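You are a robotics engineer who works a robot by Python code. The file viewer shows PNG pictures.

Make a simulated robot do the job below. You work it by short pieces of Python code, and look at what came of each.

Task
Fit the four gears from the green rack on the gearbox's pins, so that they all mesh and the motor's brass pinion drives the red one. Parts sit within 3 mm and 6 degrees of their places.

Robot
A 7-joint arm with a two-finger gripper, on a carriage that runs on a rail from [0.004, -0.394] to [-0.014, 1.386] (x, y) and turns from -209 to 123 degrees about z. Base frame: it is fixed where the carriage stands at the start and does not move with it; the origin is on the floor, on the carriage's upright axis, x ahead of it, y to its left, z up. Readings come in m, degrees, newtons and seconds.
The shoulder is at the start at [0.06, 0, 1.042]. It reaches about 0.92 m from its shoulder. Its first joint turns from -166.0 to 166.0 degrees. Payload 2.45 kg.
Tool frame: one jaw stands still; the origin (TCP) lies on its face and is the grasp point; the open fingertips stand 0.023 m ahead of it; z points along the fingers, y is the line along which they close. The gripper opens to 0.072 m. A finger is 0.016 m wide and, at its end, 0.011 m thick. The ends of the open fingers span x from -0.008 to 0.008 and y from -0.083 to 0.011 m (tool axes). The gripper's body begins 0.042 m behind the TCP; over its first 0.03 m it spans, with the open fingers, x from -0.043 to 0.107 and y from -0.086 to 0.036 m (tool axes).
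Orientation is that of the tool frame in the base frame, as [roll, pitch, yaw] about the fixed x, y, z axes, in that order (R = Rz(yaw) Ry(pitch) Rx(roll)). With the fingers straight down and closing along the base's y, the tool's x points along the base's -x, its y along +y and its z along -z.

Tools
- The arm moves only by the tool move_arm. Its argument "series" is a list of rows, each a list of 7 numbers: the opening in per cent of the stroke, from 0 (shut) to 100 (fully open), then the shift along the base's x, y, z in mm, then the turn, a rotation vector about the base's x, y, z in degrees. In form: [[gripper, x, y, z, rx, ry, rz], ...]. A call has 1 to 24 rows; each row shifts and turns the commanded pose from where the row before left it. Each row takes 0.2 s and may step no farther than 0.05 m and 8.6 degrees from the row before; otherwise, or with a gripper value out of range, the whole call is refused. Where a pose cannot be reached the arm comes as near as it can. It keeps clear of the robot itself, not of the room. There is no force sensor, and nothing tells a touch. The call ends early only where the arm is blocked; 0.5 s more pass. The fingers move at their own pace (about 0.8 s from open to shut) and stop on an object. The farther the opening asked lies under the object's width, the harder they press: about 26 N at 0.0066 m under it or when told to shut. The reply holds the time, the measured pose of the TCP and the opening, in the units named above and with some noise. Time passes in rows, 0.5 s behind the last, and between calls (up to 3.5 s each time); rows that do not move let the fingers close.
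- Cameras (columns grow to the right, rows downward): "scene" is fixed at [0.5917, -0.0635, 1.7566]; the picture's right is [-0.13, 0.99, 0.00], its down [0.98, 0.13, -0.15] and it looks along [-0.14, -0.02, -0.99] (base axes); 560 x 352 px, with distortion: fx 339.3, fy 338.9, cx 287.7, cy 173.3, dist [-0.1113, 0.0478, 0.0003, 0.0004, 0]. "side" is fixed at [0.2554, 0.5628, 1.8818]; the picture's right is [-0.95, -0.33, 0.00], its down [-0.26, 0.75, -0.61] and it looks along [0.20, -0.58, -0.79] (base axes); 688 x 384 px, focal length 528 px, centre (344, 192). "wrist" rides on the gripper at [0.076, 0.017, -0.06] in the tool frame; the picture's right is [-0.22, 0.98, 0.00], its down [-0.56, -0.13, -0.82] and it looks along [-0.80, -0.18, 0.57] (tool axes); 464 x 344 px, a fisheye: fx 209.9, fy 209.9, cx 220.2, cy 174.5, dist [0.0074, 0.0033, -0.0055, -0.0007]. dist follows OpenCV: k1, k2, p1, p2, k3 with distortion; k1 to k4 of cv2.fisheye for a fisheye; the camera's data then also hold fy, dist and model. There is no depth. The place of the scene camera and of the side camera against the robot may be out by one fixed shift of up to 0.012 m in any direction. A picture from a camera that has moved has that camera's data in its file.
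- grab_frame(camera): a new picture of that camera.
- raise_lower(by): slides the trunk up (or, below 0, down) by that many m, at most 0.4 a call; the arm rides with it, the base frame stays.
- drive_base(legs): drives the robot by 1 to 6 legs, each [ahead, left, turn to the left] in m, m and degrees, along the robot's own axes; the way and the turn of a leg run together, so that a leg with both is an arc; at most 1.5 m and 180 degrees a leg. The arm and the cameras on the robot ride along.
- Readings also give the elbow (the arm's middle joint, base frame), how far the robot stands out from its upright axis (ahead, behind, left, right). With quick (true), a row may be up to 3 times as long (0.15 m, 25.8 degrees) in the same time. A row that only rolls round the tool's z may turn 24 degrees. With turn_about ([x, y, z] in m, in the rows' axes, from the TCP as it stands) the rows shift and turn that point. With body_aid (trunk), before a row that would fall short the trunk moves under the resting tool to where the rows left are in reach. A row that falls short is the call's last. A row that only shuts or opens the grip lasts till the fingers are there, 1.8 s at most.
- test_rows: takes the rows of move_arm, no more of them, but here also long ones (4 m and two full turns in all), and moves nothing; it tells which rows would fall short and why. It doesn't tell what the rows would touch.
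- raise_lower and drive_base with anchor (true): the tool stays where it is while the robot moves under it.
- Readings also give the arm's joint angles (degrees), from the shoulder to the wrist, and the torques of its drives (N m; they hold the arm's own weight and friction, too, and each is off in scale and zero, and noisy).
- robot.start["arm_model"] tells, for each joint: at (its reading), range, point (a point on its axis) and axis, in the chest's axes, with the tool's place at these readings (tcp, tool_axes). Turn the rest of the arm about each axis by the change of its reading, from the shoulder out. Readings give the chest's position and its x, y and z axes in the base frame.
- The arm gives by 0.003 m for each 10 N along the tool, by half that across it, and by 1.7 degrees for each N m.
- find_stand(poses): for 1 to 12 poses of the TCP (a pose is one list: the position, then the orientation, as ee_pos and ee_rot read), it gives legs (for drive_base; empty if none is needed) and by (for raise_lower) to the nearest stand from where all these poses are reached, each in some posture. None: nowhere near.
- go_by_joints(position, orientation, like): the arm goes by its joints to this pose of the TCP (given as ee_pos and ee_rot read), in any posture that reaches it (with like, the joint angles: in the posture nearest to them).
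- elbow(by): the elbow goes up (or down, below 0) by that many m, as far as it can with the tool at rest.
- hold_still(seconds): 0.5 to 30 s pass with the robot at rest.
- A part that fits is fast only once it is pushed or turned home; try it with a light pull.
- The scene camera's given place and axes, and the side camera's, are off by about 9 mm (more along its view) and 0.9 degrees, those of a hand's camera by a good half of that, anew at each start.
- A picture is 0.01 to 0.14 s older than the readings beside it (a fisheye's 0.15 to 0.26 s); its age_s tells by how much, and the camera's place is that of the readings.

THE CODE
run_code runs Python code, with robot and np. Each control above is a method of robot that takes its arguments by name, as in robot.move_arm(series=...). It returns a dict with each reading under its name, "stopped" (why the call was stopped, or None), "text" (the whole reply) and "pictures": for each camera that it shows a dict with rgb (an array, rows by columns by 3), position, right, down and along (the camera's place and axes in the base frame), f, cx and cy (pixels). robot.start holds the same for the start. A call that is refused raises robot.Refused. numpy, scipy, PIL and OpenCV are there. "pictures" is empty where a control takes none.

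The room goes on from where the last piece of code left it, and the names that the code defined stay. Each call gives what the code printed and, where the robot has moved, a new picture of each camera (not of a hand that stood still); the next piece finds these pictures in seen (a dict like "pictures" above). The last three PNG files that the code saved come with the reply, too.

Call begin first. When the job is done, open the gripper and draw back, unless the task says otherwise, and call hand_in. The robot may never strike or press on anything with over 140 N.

Request:
begin()

```text
The code runs in /workdir/runs/start0.
clock: 0.0
ee_pos: [0.3111, -0.1942, 1.0597]
ee_rot: [-180.0, 0.0, -179.9]
grip_width: 0.0718
joint angles: [28.1, 3.6, -9.9, 132.0, -12.7, 51.8, -52.3]
joint torques: [0.13, -9.38, -0.63, -9.82, -0.23, -0.07, 0.06]
elbow: [0.114, -0.0327, 1.4447]
trunk travel left (down, up): [-0.525, 0.065]
robot x, y, heading: [0.0026, -0.0009, 0.2]
stands out: [0.376, 0.228, 1.597, 0.605]
chest position: [0.0001, -0.0, 1.0417]
chest axes: [[1.0, 0.0, 0.0], [0.0, 1.0, 0.0], [0.0, 0.0, 1.0]]
at 0 s; pictures: scene, wrist, side
```

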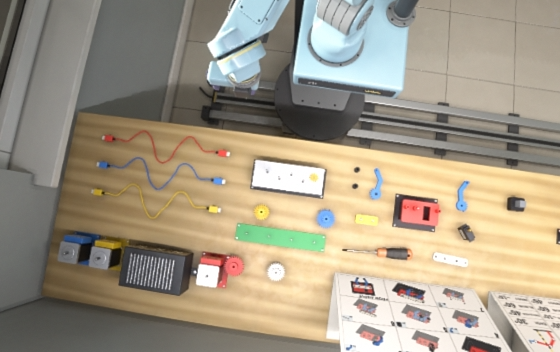

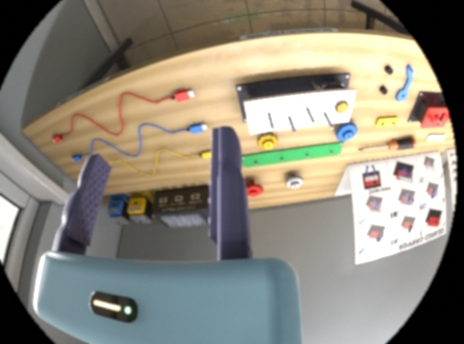

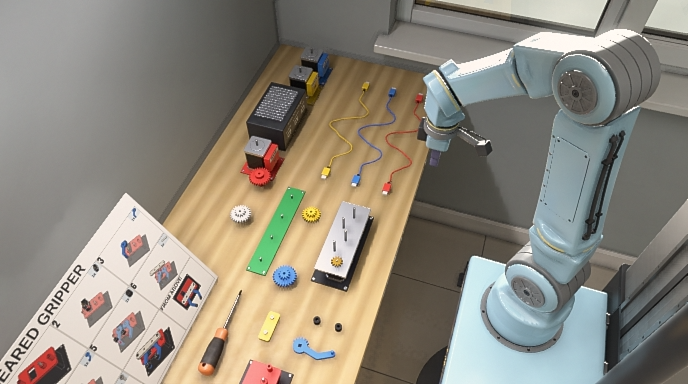

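```python
from PIL import Image
import cv2, os
print(os.getcwd())
print({k:v for k,v in robot.start.items() if k not in ('pictures',)})
P=robot.start['pictures']
for k,v in P.items():
    print(k,{a:b for a,b in v.items() if a!='rgb'}, v['rgb'].shape)
def crop(p,box,s,name):
    im=Image.fromarray(p['rgb'] if isinstance(p,dict) else p).crop(box)
    im=im.resize((int(im.width*s),int(im.height*s)),Image.BICUBIC)
    im.save(name)
crop(P['scene'],(180,140,360,300),6,'a.png')
crop(P['side'],(210,120,400,310),5,'b.png')
crop(P['wrist'],(200,50,400,220),5,'c.png')
```

```text
/workdir/runs/start0
{'stopped': None, 'text': 'clock: 0.0\nee_pos: [0.3111, -0.1942, 1.0597]\nee_rot: [-180.0, 0.0, -179.9]\ngrip_width: 0.0718\njoint angles: [28.1, 3.6, -9.9, 132.0, -12.7, 51.8, -52.3]\njoint torques: [0.13, -9.38, -0.63, -9.82, -0.23, -0.07, 0.06]\nelbow: [0.114, -0.0327, 1.4447]\ntrunk travel left (down, up): [-0.525, 0.065]\nrobot x, y, heading: [0.0026, -0.0009, 0.2]\nstands out: [0.376, 0.228, 1.597, 0.605]\nchest position: [0.0001, -0.0, 1.0417]\nchest axes: [[1.0, 0.0, 0.0], [0.0, 1.0, 0.0], [0.0, 0.0, 1.0]]', 'clock': 0.0, 'ee_pos': [0.3111, -0.1942, 1.0597], 'ee_rot': [-180.0, 0.0, -179.9], 'grip_width': 0.0718, 'joint angles': [28.1, 3.6, -9.9, 132.0, -12.7, 51.8, -52.3], 'joint torques': [0.13, -9.38, -0.63, -9.82, -0.23, -0.07, 0.06], 'elbow': [0.114, -0.0327, 1.4447], 'trunk travel left (down, up)': [-0.525, 0.065], 'robot x, y, heading': [0.0026, -0.0009, 0.2], 'stands out': [0.376, 0.228, 1.597, 0.605], 'chest position': [0.0001, -0.0, 1.0417], 'chest axes': [[1.0, 0.0, 0.0], [0.0, 1.0, 0.0], [0.0, 0.0, 1.0]], 'arm_model': {'at': [28.09, 3.56, -9.94, 132.04, -12.74, 51.79, -52.28], 'range': [[-164.0, 164.0], [-84.0, 118.0], [-147.0, 147.0], [2.0, 147.0], [-164.0, 164.0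], [-164.0, 164.0], [-172.0, 172.0]], 'point': [[0.06, 0.0, -0.1684], [0.06, 0.0, 0.0], [0.0667, -0.0036, 0.1215], [0.1124, -0.0354, 0.4028], [0.1908, -0.0974, 0.3555], [0.3114, -0.1938, 0.1982], [0.3114, -0.1938, 0.1282]], 'axis': [[0.0, 0.0, -1.0], [0.4709, 0.8822, 0.0], [0.0549, -0.0293, 0.9981], [0.6158, 0.7878, -0.0107], [0.547, -0.4373, -0.7138], [0.6854, 0.5295, -0.4998], [0.0004, 0.0001, -1.0]], 'slides': [False, False, False, False, False, False, False], 'tcp': [0.3114, -0.1937, 0.0166], 'tool_axes': [[-1.0, 0.0005, -0.0004], [0.0005, 1.0, 0.0001], [0.0004, 0.0001, -1.0]]}}
scene {'position': array([ 0.5917, -0.0635,  1.7566]), 'right': array([-0.1314,  0.9913,  0.    ]), 'down': array([ 0.9808,  0.13  , -0.1452]), 'along': array([-0.1439, -0.0191, -0.9894]), 'f': 339.3, 'cx': 287.7, 'cy': 173.3, 'fy': 338.9, 'dist': array([-0.1113,  0.0478,  0.0003,  0.0004,  0.    ]), 'model': 'radial', 'age_s': 0.092} (352, 560, 3)
wrist {'position': array([ 0.2352, -0.1777,  1.1171]), 'right': array([2.189e-01, 9.757e-01, 8.000e-04]), 'down': array([ 0.5579, -0.1259,  0.8203]), 'along': array([ 0.8005, -0.1791, -0.5719]), 'f': 209.9, 'cx': 220.2, 'cy': 174.5, 'fy': 209.9, 'dist': array([ 0.0074,  0.0033, -0.0055, -0.0007]), 'model': 'fisheye', 'age_s': 0.179} (344, 464, 3)
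side {'position': array([0.2554, 0.5628, 1.8818]), 'right': array([-0.9455, -0.3255,  0.    ]), 'down': array([-0.258 ,  0.7493, -0.6099]), 'along': array([ 0.1986, -0.5767, -0.7925]), 'f': 527.5, 'cx': 344.0, 'cy': 192.0, 'age_s': 0.078} (384, 688, 3)
at 0 s; pictures: a.png, b.png, c.png
```

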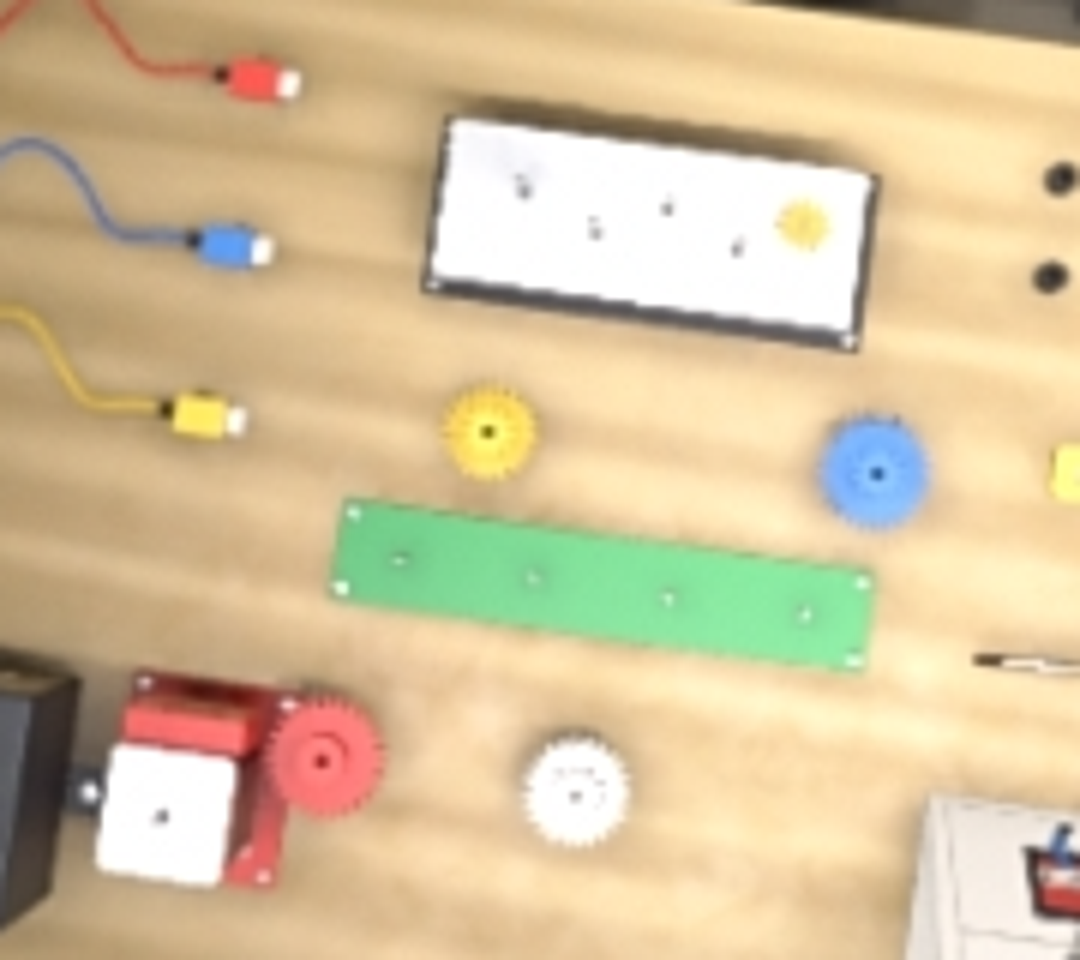

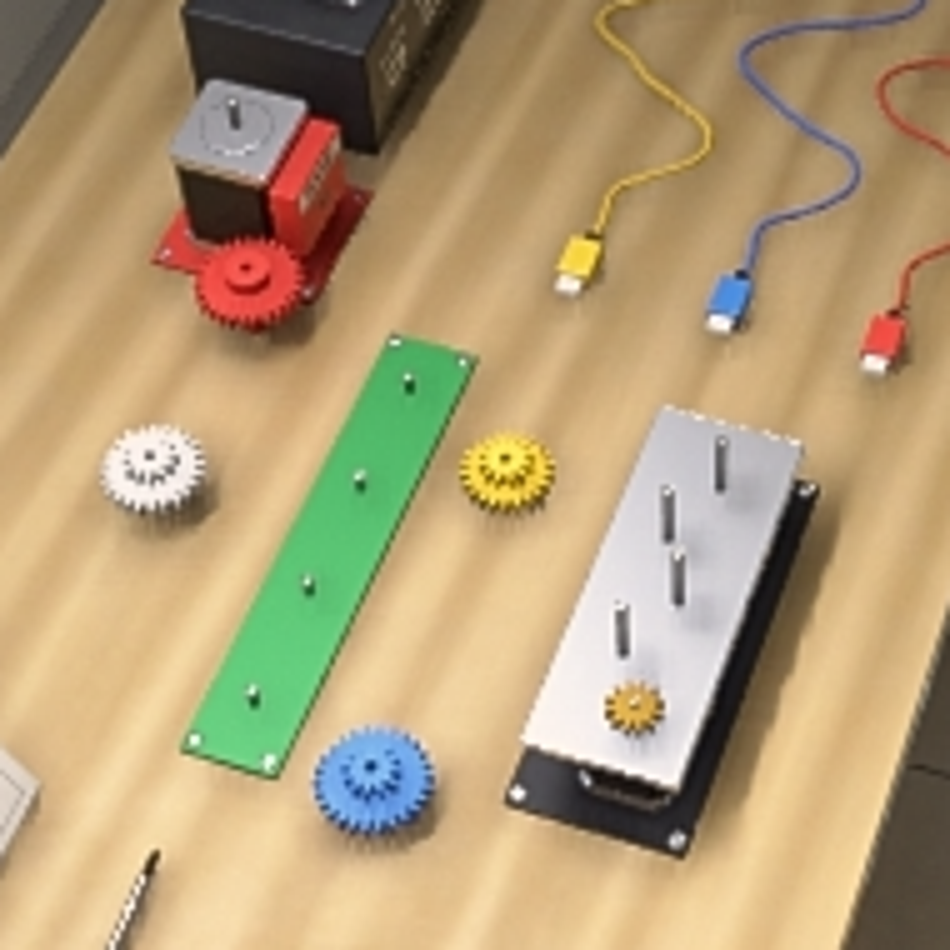

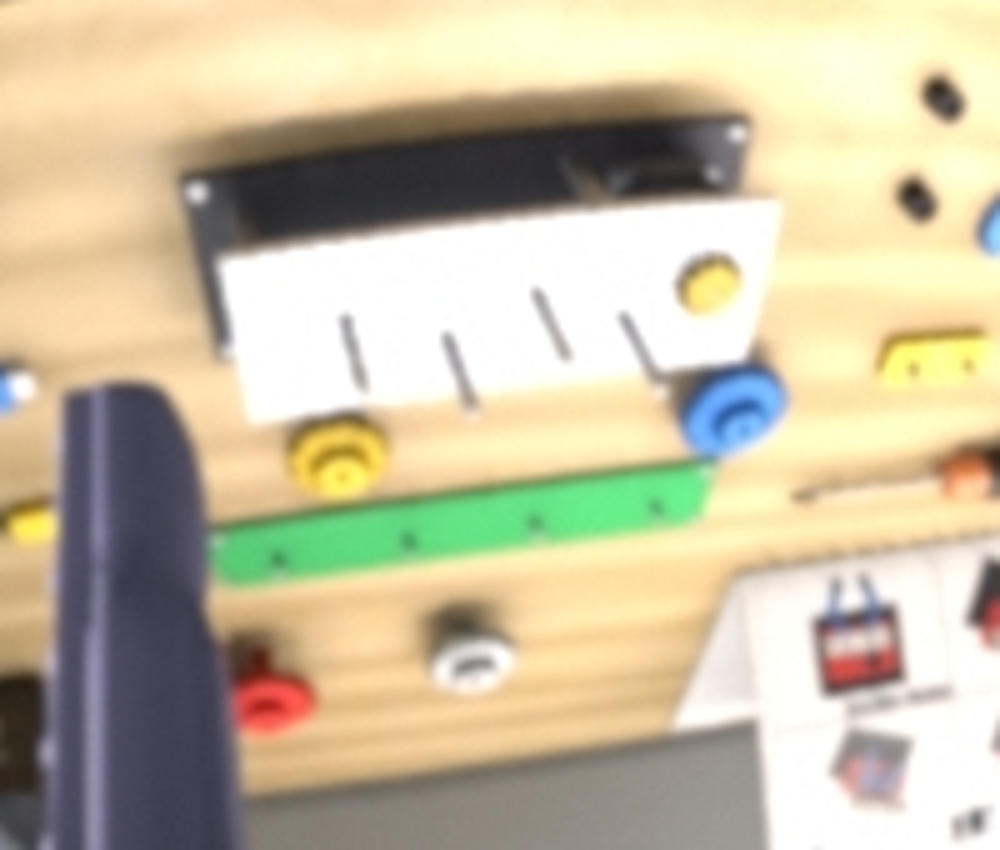

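```python
from scipy.spatial.transform import Rotation as Rot
from scipy.optimize import least_squares
def camR(p): return np.array([p['right'],p['down'],p['along']],float)
def proj(p,X):
    X=np.atleast_2d(np.array(X,float))
    R=camR(p); c=(X-p['position'])@R.T
    fx=p['f']; fy=p.get('fy',fx); m=p.get('model')
    if m=='fisheye':
        r=np.hypot(c[:,0],c[:,1]); th=np.arctan2(r,c[:,2]); k=p['dist']
        td=th*(1+k[0]*th**2+k[1]*th**4+k[2]*th**6+k[3]*th**8)
        s=td/np.maximum(r,1e-12); x=c[:,0]*s; y=c[:,1]*s
    else:
        x=c[:,0]/c[:,2]; y=c[:,1]/c[:,2]
        if m=='radial':
            k1,k2,p1,p2,k3=p['dist']; r2=x*x+y*y; g=1+k1*r2+k2*r2**2+k3*r2**3
            x,y=x*g+2*p1*x*y+p2*(r2+2*x*x), y*g+p1*(r2+2*y*y)+2*p2*x*y
    return np.stack([fx*x+p['cx'],fy*y+p['cy']],1)
def ray(p,uv):
    fx=p['f']; fy=p.get('fy',fx); m=p.get('model')
    x=(uv[0]-p['cx'])/fx; y=(uv[1]-p['cy'])/fy
    if m=='fisheye':
        td=np.hypot(x,y); th=td; k=p['dist']
        for _ in range(20): th=td/(1+k[0]*th**2+k[1]*th**4+k[2]*th**6+k[3]*th**8)
        d=np.array([x/max(td,1e-12)*np.sin(th),y/max(td,1e-12)*np.sin(th),np.cos(th)])
    else:
        if m=='radial':
            k1,k2,p1,p2,k3=p['dist']; x0,y0=x,y
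            for _ in range(20):
                r2=x*x+y*y; g=1+k1*r2+k2*r2**2+k3*r2**3
                x,y=(x0-2*p1*x*y-p2*(r2+2*x*x))/g,(y0-p1*(r2+2*y*y)-2*p2*x*y)/g
        d=np.array([x,y,1.]); d/=np.linalg.norm(d)
    return camR(p).T@d
def tri(obs):
    A=np.zeros((3,3)); b=np.zeros(3)
    for p,uv in obs:
        d=ray(p,uv); d/=np.linalg.norm(d); M=np.eye(3)-np.outer(d,d); A+=M; b+=M@p['position']
    X=np.linalg.solve(A,b)
    return X,[np.round(proj(p,X)[0]-uv,1).tolist() for p,uv in obs]
def onz(p,uv,z):
    d=ray(p,uv); return p['position']+d*(z-p['position'][2])/d[2]
np.set_printoptions(precision=4,suppress=True,linewidth=160)
A=lambda u,v:(180+u/6-.5,140+v/6-.5)
B=lambda u,v:(210+u/5-.5,120+v/5-.5)
C=lambda u,v:(200+u/5-.5,50+v/5-.5)
F={'yellow':(A(488,431),B(505,458),C(342,477)),'blue':(A(877,473),B(371,766),C(742,428)),'white':(A(576,796),B(150,456),C(470,675)),'red':(A(322,761),B(245,268),C(268,712)),
'pinion':(A(803,224),B(634,703),C(711,288)),
'pin1top':(A(738,247),B(621,603),C(664,390)),'pin2top':(A(667,207),B(678,549),C(569,363)),'pin3top':(A(595,230),B(667,487),C(474,413)),'pin4top':(A(523,187),B(721,438),C(364,393)),
'rackscrew1':(A(353,513),B(462,362),C(218,541)),'rackscrew2':(A(862,582),B(270,762),C(708,470)),
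'plate1':(A(452,119),B(803,443),C(220,260)),'plate2':(A(872,177),B(678,790),C(782,200)),'plate3':(A(852,331),B(524,742),C(750,362)),'plate4':(A(432,275),B(667,406),C(250,422))}
for k,(a,b,c) in F.items():
    print(k,*tri([(P['scene'],a),(P['side'],b)]),'|',*tri([(P['scene'],a),(P['side'],b),(P['wrist'],c)]))
```

```text
yellow [ 0.5768 -0.1377  0.8095] [[1.1, 2.7], [3.1, -0.6]] | [ 0.5783 -0.1422  0.8067] [[-0.5, 3.0], [3.2, -1.5], [2.5, -1.4]]
blue [0.5725 0.0435 0.8071] [[1.1, 2.7], [3.5, -0.5]] | [0.5734 0.0427 0.8099] [[0.9, 3.0], [3.1, -1.5], [0.8, -1.1]]
white [ 0.7365 -0.0738  0.8216] [[1.3, 3.7], [4.2, -0.3]] | [ 0.7383 -0.0776  0.8201] [[-0.1, 4.1], [4.3, -1.3], [1.9, -1.2]]
red [ 0.7343 -0.1868  0.8396] [[1.4, 3.8], [4.1, -0.4]] | [ 0.7369 -0.1929  0.8306] [[-0.5, 4.0], [4.6, -0.2], [1.7, -0.3]]
pinion [ 0.4643 -0.0078  0.8417] [[0.8, 2.0], [2.5, -0.6]] | [ 0.4653 -0.0092  0.8407] [[0.2, 2.4], [2.3, -1.0], [1.2, -1.0]]
pin1top [ 0.4816 -0.0371  0.8728] [[0.7, 1.7], [2.0, -0.5]] | [ 0.4824 -0.0382  0.8725] [[0.2, 1.9], [1.9, -0.9], [0.9, -0.8]]
pin2top [ 0.4674 -0.0708  0.8753] [[0.5, 1.2], [1.4, -0.4]] | [ 0.468  -0.0734  0.871 ] [[-0.5, 1.5], [1.6, -0.3], [1.5, -0.4]]
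pin3top [ 0.4824 -0.1003  0.8781] [[0.6, 1.4], [1.6, -0.4]] | [ 0.4833 -0.1042  0.8728] [[-0.9, 1.8], [1.8, -0.6], [2.4, -0.9]]
pin4top [ 0.4676 -0.1341  0.8793] [[0.5, 1.3], [1.5, -0.4]] | [ 0.4684 -0.1396  0.8724] [[-1.5, 1.7], [1.8, -0.6], [3.4, -1.1]]
rackscrew1 [ 0.6234 -0.1959  0.7971] [[1.1, 2.8], [3.2, -0.6]] | [ 0.6249 -0.2013  0.7946] [[-0.7, 3.1], [3.5, -1.7], [2.9, -1.6]]
rackscrew2 [0.6245 0.0456 0.7835] [[1.2, 3.0], [3.8, -0.5]] | [0.625  0.0451 0.7886] [[1.2, 3.2], [3.4, -1.7], [0.6, -1.2]]
plate1 [ 0.4362 -0.1732  0.8392] [[0.8, 1.8], [2.0, -0.6]] | [ 0.4367 -0.1786  0.8334] [[-1.0, 2.1], [2.4, -1.0], [3.3, -1.3]]
plate2 [0.4349 0.0212 0.8277] [[0.6, 1.4], [1.8, -0.4]] | [0.4362 0.0202 0.8284] [[0.2, 1.8], [1.4, -1.1], [1.0, -1.4]]
plate3 [0.5079 0.0209 0.8283] [[0.7, 1.8], [2.3, -0.4]] | [0.5091 0.0205 0.8327] [[0.7, 2.1], [1.7, -1.7], [0.9, -1.6]]
plate4 [ 0.5074 -0.1726  0.8381] [[0.6, 1.4], [1.5, -0.4]] | [ 0.5086 -0.1773  0.8356] [[-1.1, 1.7], [1.7, -1.4], [3.2, -1.8]]
at 0 s; pictures: none, as the robot has not moved
```

```python
import pickle, time
def Rof(e): return Rot.from_euler('xyz',e,degrees=True).as_matrix()
R0=Rof([180,0,180])
def Rz(a): return Rot.from_euler('z',a,degrees=True).as_matrix()
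def Ry(a): return Rot.from_euler('y',a,degrees=True).as_matrix()
def Rx(a): return Rot.from_euler('x',a,degrees=True).as_matrix()
S={'p':np.array(robot.start['ee_pos']),'R':Rof(robot.start['ee_rot']),'g':100,'last':robot.start}
def rows_to(p,R,g,step=0.03,ang=6,p0=None,R_0=None):
    p0=S['p'] if p0 is None else p0; R_0=S['R'] if R_0 is None else R_0
    d=np.array(p,float)-p0; rv=Rot.from_matrix(R@R_0.T).as_rotvec(degrees=True)
    n=int(max(1,np.ceil(np.linalg.norm(d)/step-1e-9),np.ceil(np.linalg.norm(rv)/ang-1e-9)))
    return [[float(g)]+(d*1000/n).tolist()+(rv/n).tolist() for _ in range(n)]
def status(r):
    e=(np.array(r['ee_pos'])-S['p'])*1000; er=Rot.from_matrix(Rof(r['ee_rot'])@S['R'].T).as_rotvec(degrees=True)
    print('t',r['clock'],'pos',r['ee_pos'],'err mm',e.round(1),'err deg',er.round(2),'w',r['grip_width'],'stopped',r['stopped'])
def goto(p=None,R=None,g=None,step=0.03,ang=6,v=True):
    p=S['p'] if p is None else np.array(p,float); R=S['R'] if R is None else R; g=S['g'] if g is None else g
    rows=rows_to(p,R,g,step,ang)
    for i in range(0,len(rows),24):
        r=robot.move_arm(series=rows[i:i+24])
        S['last']=r
        if r['stopped']:
            print('STOPPED',r['text']); S['p']=np.array(r['ee_pos']); S['R']=Rof(r['ee_rot']); S['g']=g
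            raise RuntimeError('stopped')
    S['p']=p.copy(); S['R']=R; S['g']=g
    if v: status(r)
    return r
r=goto([0.40,-0.12,0.97],R0)
print(r['text']); print(r.keys(), r['pictures'].keys())
r2=robot.grab_frame(camera='wrist'); print(r2['text'], r2.keys())
```

```text
t 1.5 pos [0.4002, -0.1189, 0.9694] err mm [ 0.2  1.1 -0.6] err deg [-0.  -0.   0.1] w 0.0718 stopped None
clock: 1.5
ee_pos: [0.4002, -0.1189, 0.9694]
ee_rot: [-180.0, 0.0, -179.9]
grip_width: 0.0718
joint angles: [15.9, 19.0, -4.0, 131.4, -6.2, 34.4, -30.7]
joint torques: [0.59, -14.08, -0.33, -7.59, -0.14, -0.08, -0.04]
elbow: [0.2219, -0.0477, 1.4132]
joints allow a turn about the tool's z of: [350.0, -190.0]
trunk travel left (down, up): [-0.525, 0.065]
robot x, y, heading: [0.0026, -0.0009, 0.2]
stands out: [0.462, 0.228, 1.597, 0.605]
chest position: [-0.0002, -0.0, 1.0417]
chest axes: [[1.0, 0.0, 0.0003], [0.0, 1.0, 0.0], [-0.0003, 0.0, 1.0]]
dict_keys(['stopped', 'text', 'clock', 'ee_pos', 'ee_rot', 'grip_width', 'joint angles', 'joint torques', 'elbow', "joints allow a turn about the tool's z of", 'trunk travel left (down, up)', 'robot x, y, heading', 'stands out', 'chest position', 'chest axes', 'pictures']) dict_keys([])
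taken dict_keys(['stopped', 'text', 'taken', 'pictures'])
at 2 s; pictures: scene, wrist, side
```

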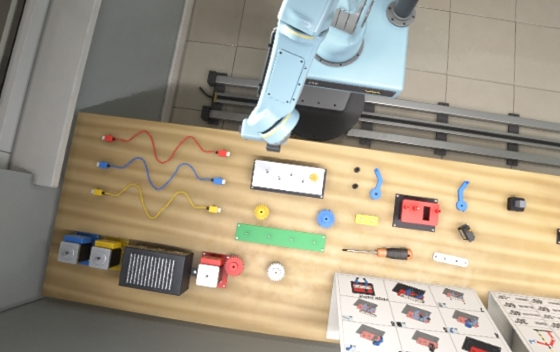

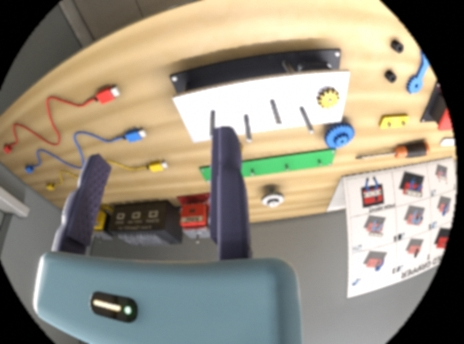

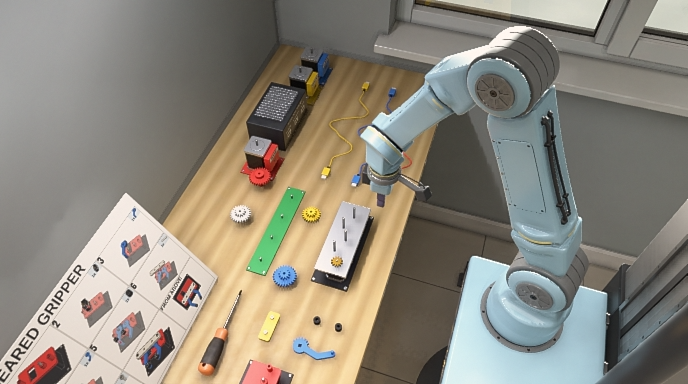

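```python
V={}
def snap(name,n=3,cam='wrist'):
    ims=[];ps=[]
    for i in range(n):
        p=robot.grab_frame(camera=cam)['pictures'][cam]; ims.append(p['rgb'].astype(float)); ps.append(p)
    q=dict(ps[-1]); q['img']=np.mean(ims,0); q['rgb']=q['img'].round().astype(np.uint8)
    for k in ('position','right','down','along'): q[k]=np.mean([a[k] for a in ps],0)
    q['cmd_p']=S['p'].copy(); q['cmd_R']=S['R'].copy(); q['ee_pos']=np.array(S['last']['ee_pos']); q['ee_R']=Rof(S['last']['ee_rot']); q['w']=S['last']['grip_width']; q['joints']=S['last']['joint angles']
    q['spread']=np.std([a['position'] for a in ps],0)
    V[name]=q
    return q
def big(q,name,s=2.5,box=None):
    if isinstance(q,str): q=V[q]
    crop(q,box or (0,0,q['rgb'].shape[1],q['rgb'].shape[0]),s,name)
q=snap('g0'); print(q['spread'],q['position'],q['age_s'])
goto([0.46,-0.11,0.925],R0); q=snap('g1'); print(q['spread']); big(q,'a.png')
goto([0.46,-0.04,0.925],R0); q=snap('g2'); big(q,'b.png')
goto([0.47,-0.07,0.925],Ry(25)@R0); q=snap('g3'); big(q,'c.png')
```

```text
[0. 0. 0.] [ 0.3249 -0.1036  1.0294] 0.173
t 2.6 pos [0.4616, -0.1104, 0.9233] err mm [ 1.6 -0.4 -1.7] err deg [-0.  0.  0.] w 0.0718 stopped None
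[0. 0. 0.]
t 3.5 pos [0.4599, -0.0402, 0.9243] err mm [-0.1 -0.2 -0.7] err deg [-0.1 -0.   0.1] w 0.0718 stopped None
t 4.9 pos [0.4709, -0.0699, 0.9242] err mm [ 0.9  0.1 -0.8] err deg [ 0.09 -0.   -0.24] w 0.0718 stopped None
at 5 s; pictures: scene, wrist, side, a.png, b.png, c.png
```

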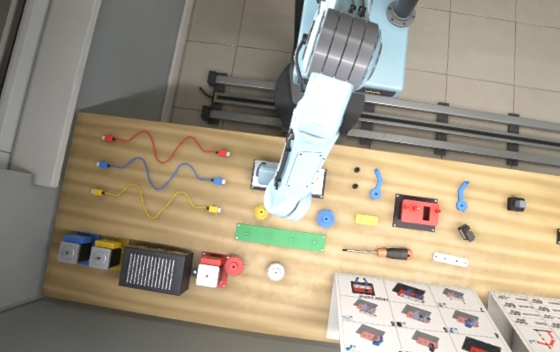

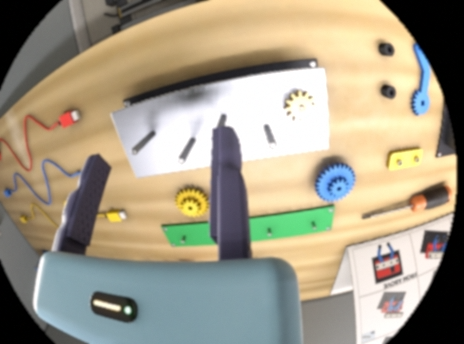

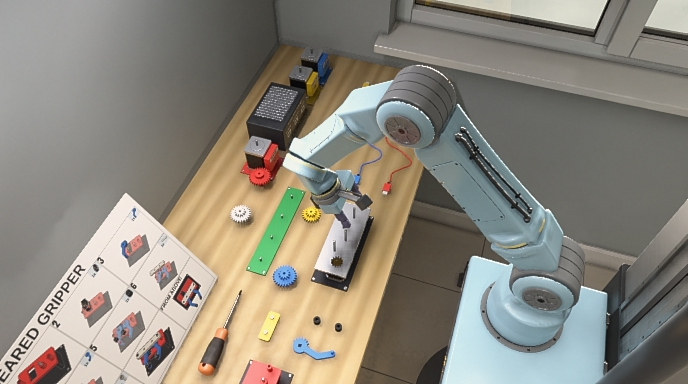

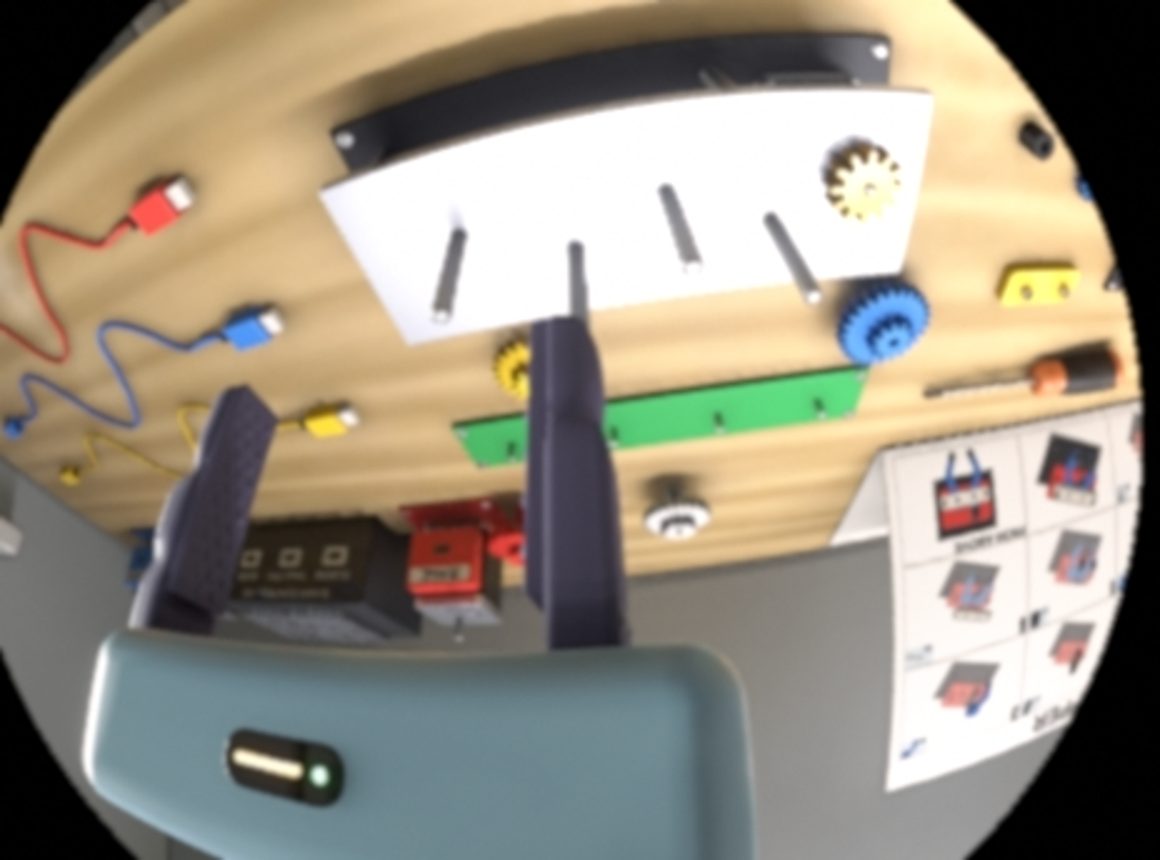

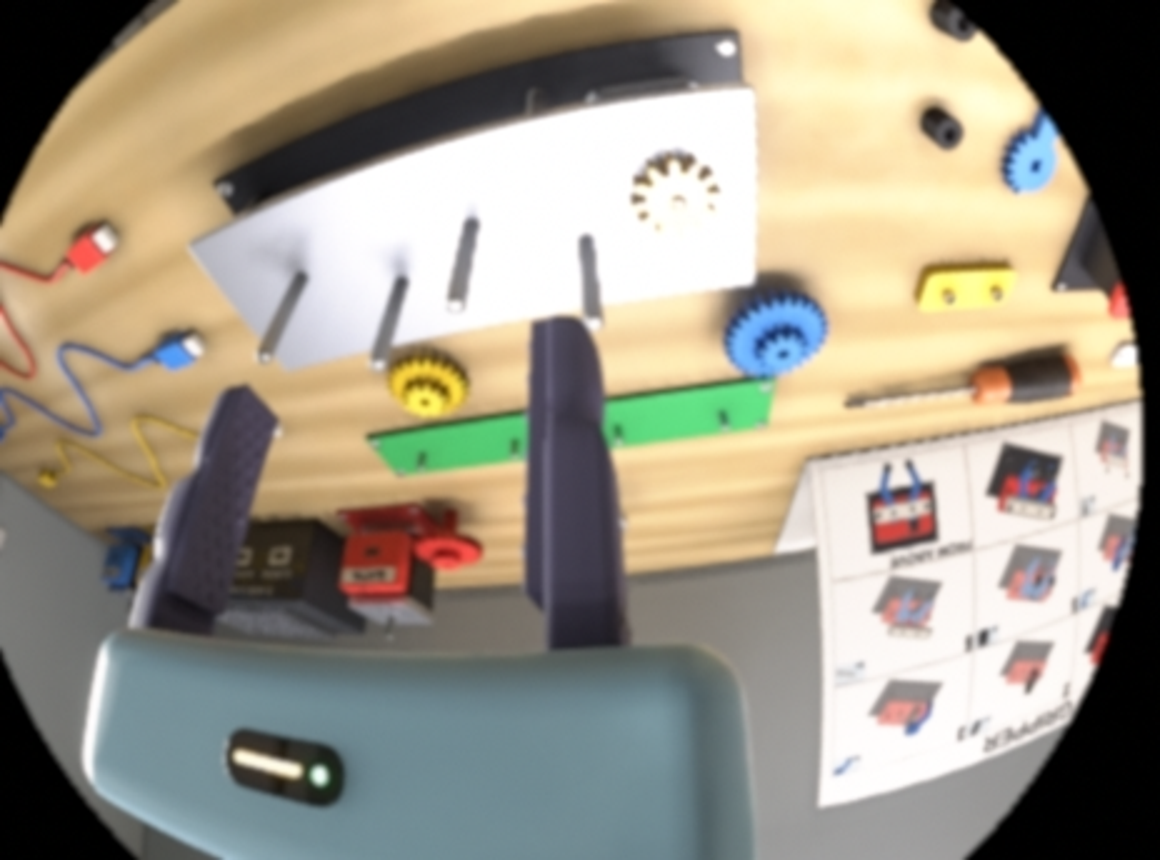

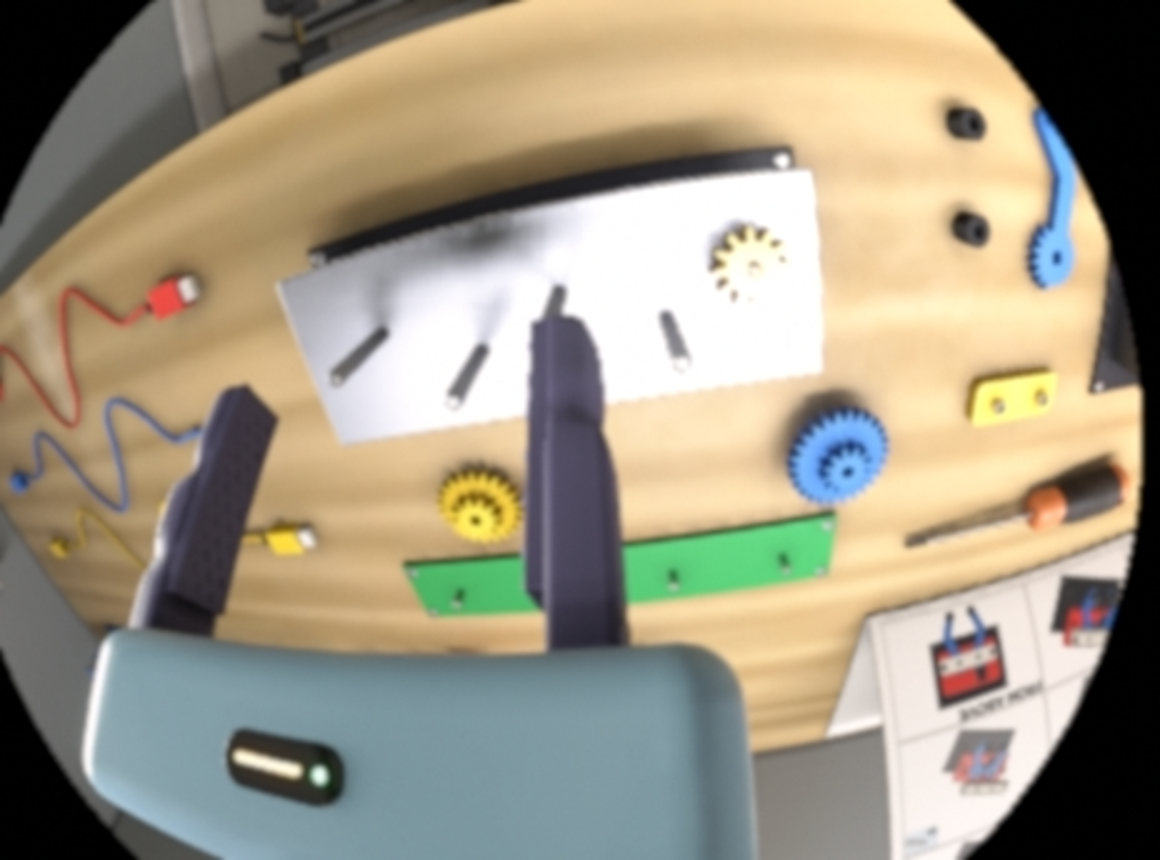

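```python
t0=time.time()
for i in range(8):
    r=robot.hold_still(seconds=0.5); q=robot.grab_frame(camera='wrist')['pictures']['wrist']
    Rr=Rof(r['ee_rot'])
    print(r['clock'],r['ee_pos'],r['ee_rot'],r['joint angles'],r['chest position'],r['robot x, y, heading'],Rr.T@(q['position']-r['ee_pos']),q['position'],q['along'])
print(time.time()-t0)
```

```text
5.4 [0.471, -0.0696, 0.9239] [179.9, -25.0, 179.8] [3.5, 38.3, -6.4, 108.2, -18.7, 68.6, -28.2] [0.0001, -0.0, 1.0417] [0.0026, -0.0009, 0.2] [ 0.0768  0.0155 -0.0596] [ 0.4267 -0.054   1.0104] [ 0.4807 -0.1785 -0.8585]
5.9 [0.471, -0.0696, 0.9239] [179.9, -25.0, 179.8] [3.5, 38.3, -6.4, 108.2, -18.7, 68.6, -28.2] [0.0001, -0.0, 1.0417] [0.0026, -0.0009, 0.2] [ 0.0768  0.0155 -0.0596] [ 0.4267 -0.054   1.0104] [ 0.4809 -0.1785 -0.8584]
6.4 [0.471, -0.0696, 0.9239] [179.9, -25.0, 179.8] [3.5, 38.3, -6.4, 108.2, -18.6, 68.6, -28.2] [0.0001, -0.0, 1.0417] [0.0026, -0.0009, 0.2] [ 0.0768  0.0155 -0.0596] [ 0.4267 -0.054   1.0104] [ 0.4809 -0.1785 -0.8584]
6.9 [0.471, -0.0696, 0.9239] [179.9, -25.0, 179.8] [3.5, 38.3, -6.4, 108.2, -18.6, 68.6, -28.2] [0.0001, -0.0, 1.0417] [0.0026, -0.0009, 0.2] [ 0.0768  0.0155 -0.0596] [ 0.4267 -0.054   1.0104] [ 0.4809 -0.1786 -0.8584]
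7.4 [0.471, -0.0696, 0.9239] [179.9, -25.0, 179.8] [3.5, 38.3, -6.4, 108.2, -18.6, 68.6, -28.2] [0.0001, -0.0, 1.0417] [0.0026, -0.0009, 0.2] [ 0.0768  0.0155 -0.0596] [ 0.4267 -0.054   1.0104] [ 0.4809 -0.1786 -0.8584]
7.9 [0.471, -0.0696, 0.9239] [179.9, -25.0, 179.8] [3.5, 38.3, -6.4, 108.2, -18.6, 68.6, -28.2] [0.0001, -0.0, 1.0417] [0.0026, -0.0009, 0.2] [ 0.0768  0.0155 -0.0596] [ 0.4267 -0.054   1.0104] [ 0.4809 -0.1785 -0.8584]
8.4 [0.471, -0.0696, 0.9239] [179.9, -25.0, 179.8] [3.5, 38.3, -6.4, 108.2, -18.6, 68.6, -28.2] [0.0001, -0.0, 1.0417] [0.0026, -0.0009, 0.2] [ 0.0768  0.0155 -0.0596] [ 0.4267 -0.054   1.0104] [ 0.4809 -0.1785 -0.8584]
8.9 [0.471, -0.0696, 0.9239] [179.9, -25.0, 179.8] [3.5, 38.3, -6.4, 108.2, -18.6, 68.6, -28.2] [0.0001, -0.0, 1.0417] [0.0026, -0.0009, 0.2] [ 0.0768  0.0155 -0.0596] [ 0.4267 -0.054   1.0104] [ 0.4809 -0.1785 -0.8584]
13.11927080154419
at 9 s; pictures: scene, wrist, side
```

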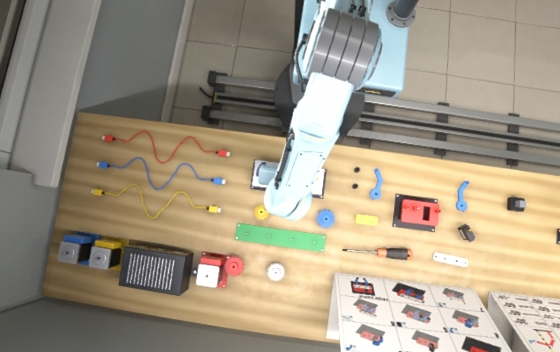

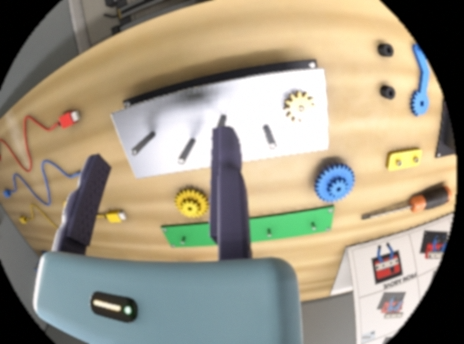

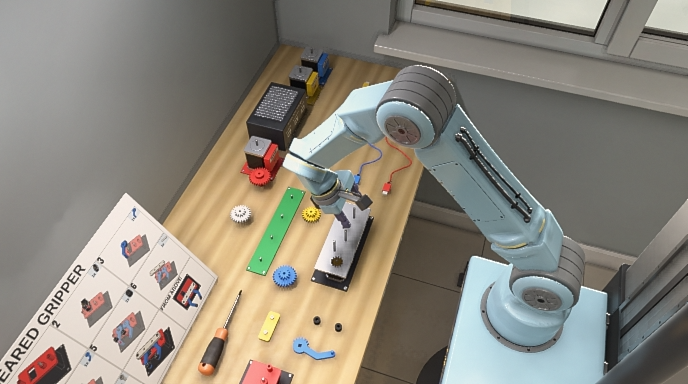

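```python
def look(name,p,R,n=3,**k):
    goto(p,R,**k); S['last']=robot.hold_still(seconds=0.5); return snap(name,n)
look('g4',[0.44,-0.14,0.93],Rz(35)@R0)
look('g5',[0.47,-0.13,0.93],Rz(70)@R0)
look('g6',[0.47,-0.07,0.93],Rz(95)@R0)
look('g7',[0.43,-0.07,0.93],Rz(0)@R0)
look('g8',[0.45,-0.02,0.93],Rz(-35)@R0)
look('g9',[0.47,0.0,0.93],Rz(-70)@R0)
look('g10',[0.45,-0.06,0.93],Rz(-100)@R0)
for k,q in V.items():
    print(k,(q['ee_R'].T@(q['position']-q['ee_pos'])*1000).round(1),(q['cmd_R'].T@(q['position']-q['cmd_p'])*1000).round(1),q['ee_R'].T@q['along'],q['ee_R'].T@q['right'],q['joints'])
def sheet(names,fn,s=1.5,cols=3,box=None):
    ims=[]
    for n in names:
        im=Image.fromarray((V[n] if isinstance(n,str) else n)['rgb'])
        if box: im=im.crop(box)
        ims.append(im.resize((int(im.width*s),int(im.height*s)),Image.BICUBIC))
    w,h=ims[0].size; rows=(len(ims)+cols-1)//cols
    out=Image.new('RGB',(w*cols,h*rows))
    for i,im in enumerate(ims): out.paste(im,((i%cols)*w,(i//cols)*h))
    out.save(fn)
sheet(['g4','g5','g6','g8','g9','g10'],'a.png',1.3,3)
```

```text
t 10.9 pos [0.442, -0.141, 0.9306] err mm [ 2.  -1.   0.6] err deg [-0.06  0.08  0.1 ] w 0.0718 stopped None
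t 13.0 pos [0.4711, -0.1309, 0.9295] err mm [ 1.1 -0.9 -0.5] err deg [-0.01 -0.32 -0.  ] w 0.0718 stopped None
t 15.0 pos [0.4715, -0.0701, 0.9277] err mm [ 1.5 -0.1 -2.3] err deg [-0.2  -0.02 -0.2 ] w 0.0718 stopped None
t 19.0 pos [0.4298, -0.0697, 0.9286] err mm [-0.2  0.3 -1.4] err deg [-0.2  0.  -0.5] w 0.0718 stopped None
t 21.0 pos [0.4511, -0.0203, 0.9279] err mm [ 1.1 -0.3 -2.1] err deg [-0.3   0.09 -0.4 ] w 0.0718 stopped None
t 23.3 pos [0.4708, -0.0009, 0.9293] err mm [ 0.8 -0.9 -0.7] err deg [-0.15 -0.16 -0.2 ] w 0.0718 stopped None
t 25.1 pos [0.451, -0.0612, 0.9286] err mm [ 1.  -1.2 -1.4] err deg [ 0.12  0.08 -0.2 ] w 0.0718 stopped None
g0 [ 75.3  15.4 -60. ] [ 75.1  16.4 -59.4] [-0.7994 -0.1805  0.5731] [-0.2194  0.9756  0.0014] [15.9, 19.0, -4.0, 131.4, -6.2, 34.4, -30.7]
g1 [ 77.   16.3 -58.5] [ 75.4  15.9 -56.8] [-0.8001 -0.1778  0.5728] [-0.2176  0.9761 -0.0009] [12.9, 29.7, -3.2, 123.2, -4.6, 31.6, -26.7]
g2 [ 76.4  16.7 -57.6] [ 76.5  16.5 -56.9] [-0.7997 -0.1806  0.5725] [-0.2203  0.9754  0.0001] [2.6, 28.5, -3.8, 125.7, -3.6, 29.9, -17.1]
g3 [ 76.7  15.5 -59.7] [ 75.5  15.7 -59.4] [-0.7984 -0.1785  0.5749] [-0.2184  0.9759 -0.0002] [3.6, 38.3, -6.5, 108.1, -18.7, 68.7, -28.3]
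g4 [ 76.6  16.7 -57.6] [ 75.4  14.9 -58.1] [-0.7989 -0.178   0.5745] [-0.2174  0.9761  0.0002] [24.7, 28.1, 5.6, 124.9, -13.8, 31.7, -57.7]
g5 [ 76.1  16.7 -58.9] [ 76.5  15.7 -58.2] [-0.7985 -0.1782  0.5749] [-0.2176  0.9761  0.0003] [29.1, 30.9, 14.7, 120.3, -24.0, 35.0, -82.2]
g6 [ 78.1  17.6 -59.5] [ 77.9  16.7 -57.4] [-0.7992 -0.1778  0.574 ] [-0.2172  0.9761  0.0001] [25.9, 30.5, 20.6, 123.0, -30.2, 34.5, -92.6]
g7 [ 75.2  14.7 -59. ] [ 75.1  15.4 -57.4] [-0.7983 -0.1798  0.5749] [-0.2187  0.9758  0.0016] [7.3, 25.7, -4.0, 130.3, -3.2, 27.8, -21.2]
g8 [ 75.1  16.8 -59. ] [ 74.   17.9 -56.7] [-0.7989 -0.1768  0.5749] [-0.2161  0.9764 -0.0001] [-8.6, 27.6, -14.1, 127.7, 6.5, 30.3, 10.7]
g9 [ 76.   16.6 -58.8] [ 75.1  17.6 -57.8] [-0.8011 -0.177   0.5719] [-0.2153  0.9765  0.0007] [-18.9, 30.4, -23.9, 124.2, 15.4, 34.5, 37.9]
g10 [ 75.8  17.  -58.3] [ 75.3  18.3 -56.8] [-0.798  -0.1783  0.5757] [-0.219   0.9758 -0.0013] [-16.4, 30.8, -31.7, 126.9, 23.2, 35.0, 51.0]
at 26 s; pictures: scene, wrist, side, a.png
```

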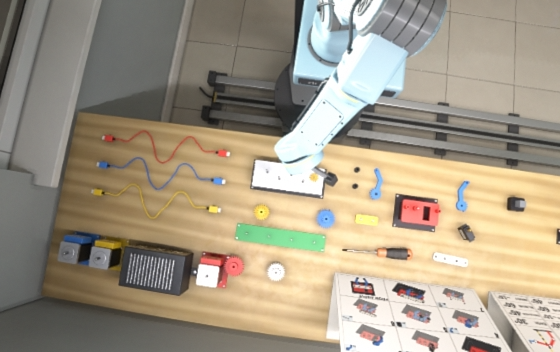

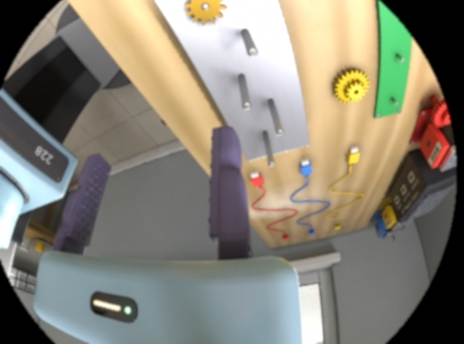

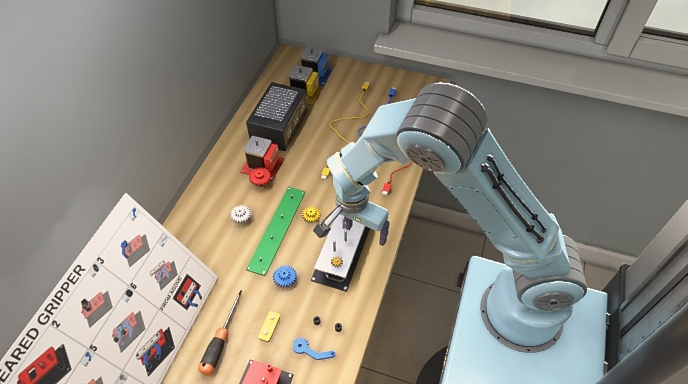

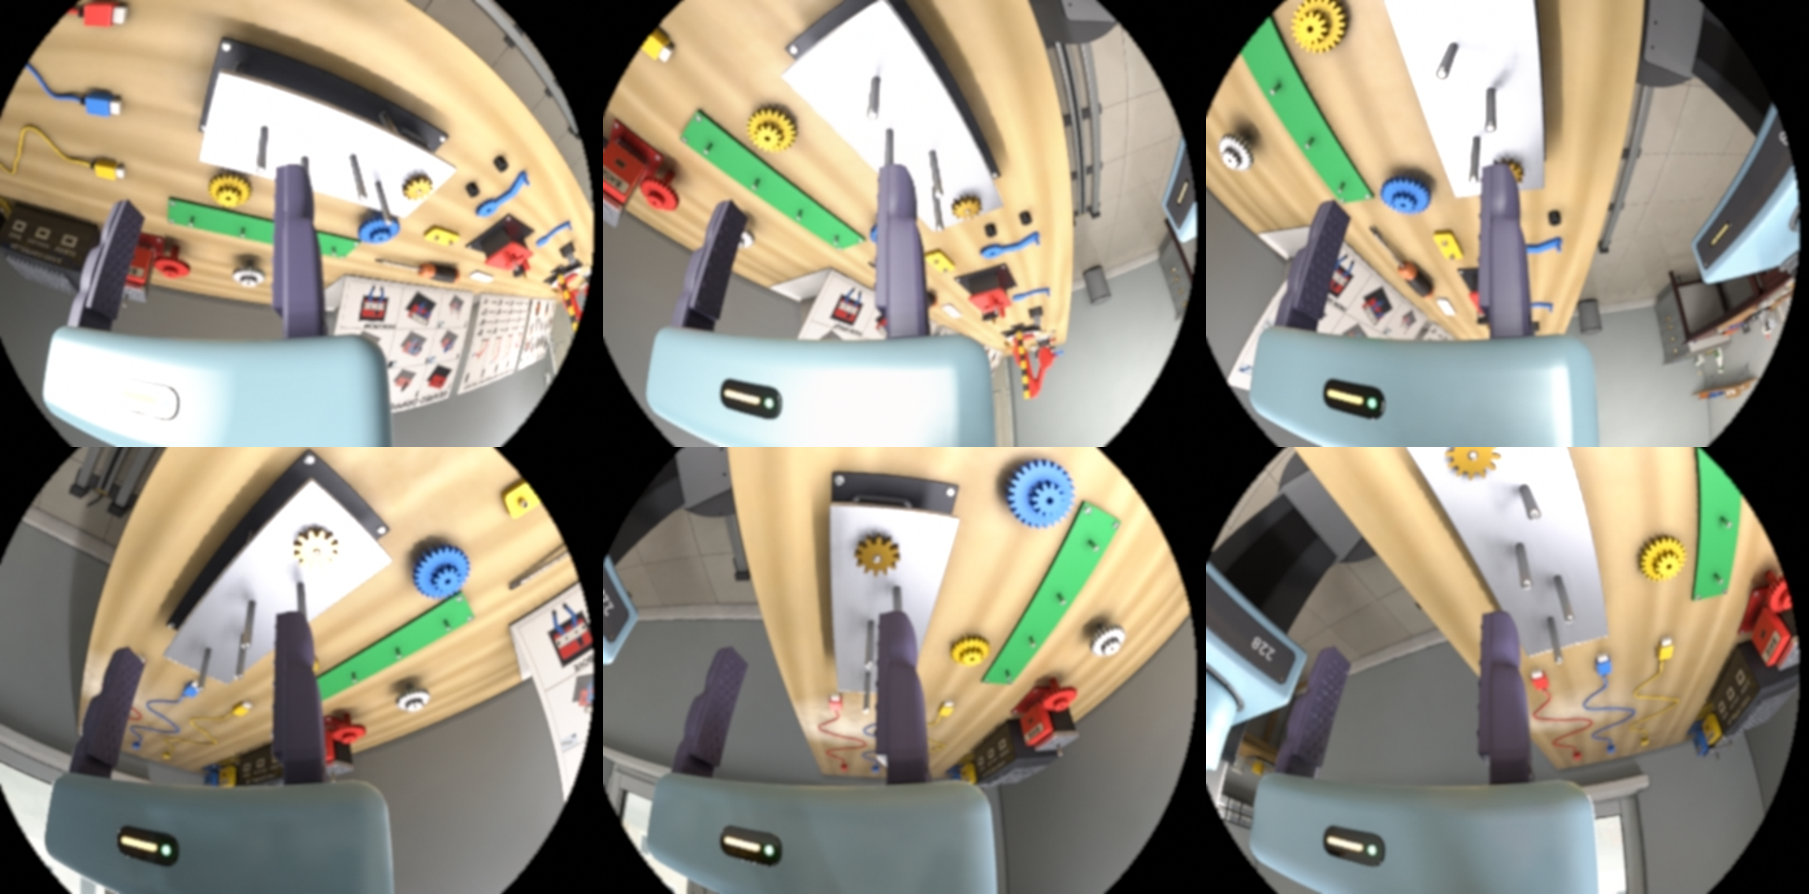

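```python
look('h0',[0.56,0.04,0.92],Rz(-50)@R0)
look('h1',[0.58,0.06,0.89],Rz(0)@R0)
look('h2',[0.60,0.04,0.89],Ry(25)@R0)
look('h3',[0.60,-0.06,0.92],Ry(35)@R0)
look('h4',[0.60,-0.11,0.89],Ry(25)@R0)
look('h5',[0.58,-0.11,0.89],Rz(0)@R0)
look('h6',[0.56,-0.08,0.92],Rx(25)@R0)
look('h7',[0.56,-0.05,0.94],Rx(-25)@R0)
look('h8',[0.53,-0.05,0.96],Ry(-15)@R0)
look('h9',[0.66,-0.05,0.90],R0)
look('h10',[0.66,-0.15,0.90],R0)
sheet(['h0','h1','h2','h3','h4','h5'],'a.png',1.3,3)
sheet(['h6','h7','h8','h9','h10'],'b.png',1.3,3)
```

```text
t 27.8 pos [0.56, 0.0405, 0.9174] err mm [ 0.   0.5 -2.6] err deg [-0.36 -0.04 -0.  ] w 0.0718 stopped None
t 30.6 pos [0.5781, 0.0595, 0.8889] err mm [-1.9 -0.5 -1.1] err deg [-0.2 -0.1 -0.1] w 0.0718 stopped None
t 32.5 pos [0.6006, 0.0387, 0.89] err mm [ 0.6 -1.3  0. ] err deg [ 0.09 -0.   -0.24] w 0.0718 stopped None
t 34.2 pos [0.6009, -0.0625, 0.9199] err mm [ 0.9 -2.5 -0.1] err deg [-0.08  0.    0.06] w 0.0718 stopped None
t 35.5 pos [0.5995, -0.1109, 0.8896] err mm [-0.5 -0.9 -0.4] err deg [0.18 0.   0.12] w 0.0718 stopped None
t 37.4 pos [0.5798, -0.1098, 0.8896] err mm [-0.2  0.2 -0.4] err deg [-0.   0.2  0.1] w 0.0718 stopped None
t 39.3 pos [0.5607, -0.0794, 0.9189] err mm [ 0.7  0.6 -1.1] err deg [ 0.2 -0.  -0.2] w 0.0718 stopped None
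t 42.0 pos [0.5596, -0.0511, 0.9401] err mm [-0.4 -1.1  0.1] err deg [-0.2  0.1 -0.2] w 0.0718 stopped None
t 43.9 pos [0.5299, -0.0502, 0.9591] err mm [-0.1 -0.2 -0.9] err deg [-0.1  -0.1   0.07] w 0.0718 stopped None
t 45.8 pos [0.6595, -0.0498, 0.9001] err mm [-0.5  0.2  0.1] err deg [ 0.  -0.1  0. ] w 0.0718 stopped None
t 47.4 pos [0.6604, -0.1522, 0.8985] err mm [ 0.4 -2.2 -1.5] err deg [ 0.1 -0.2  0. ] w 0.0718 stopped None
at 48 s; pictures: scene, wrist, side, a.png, b.png
```

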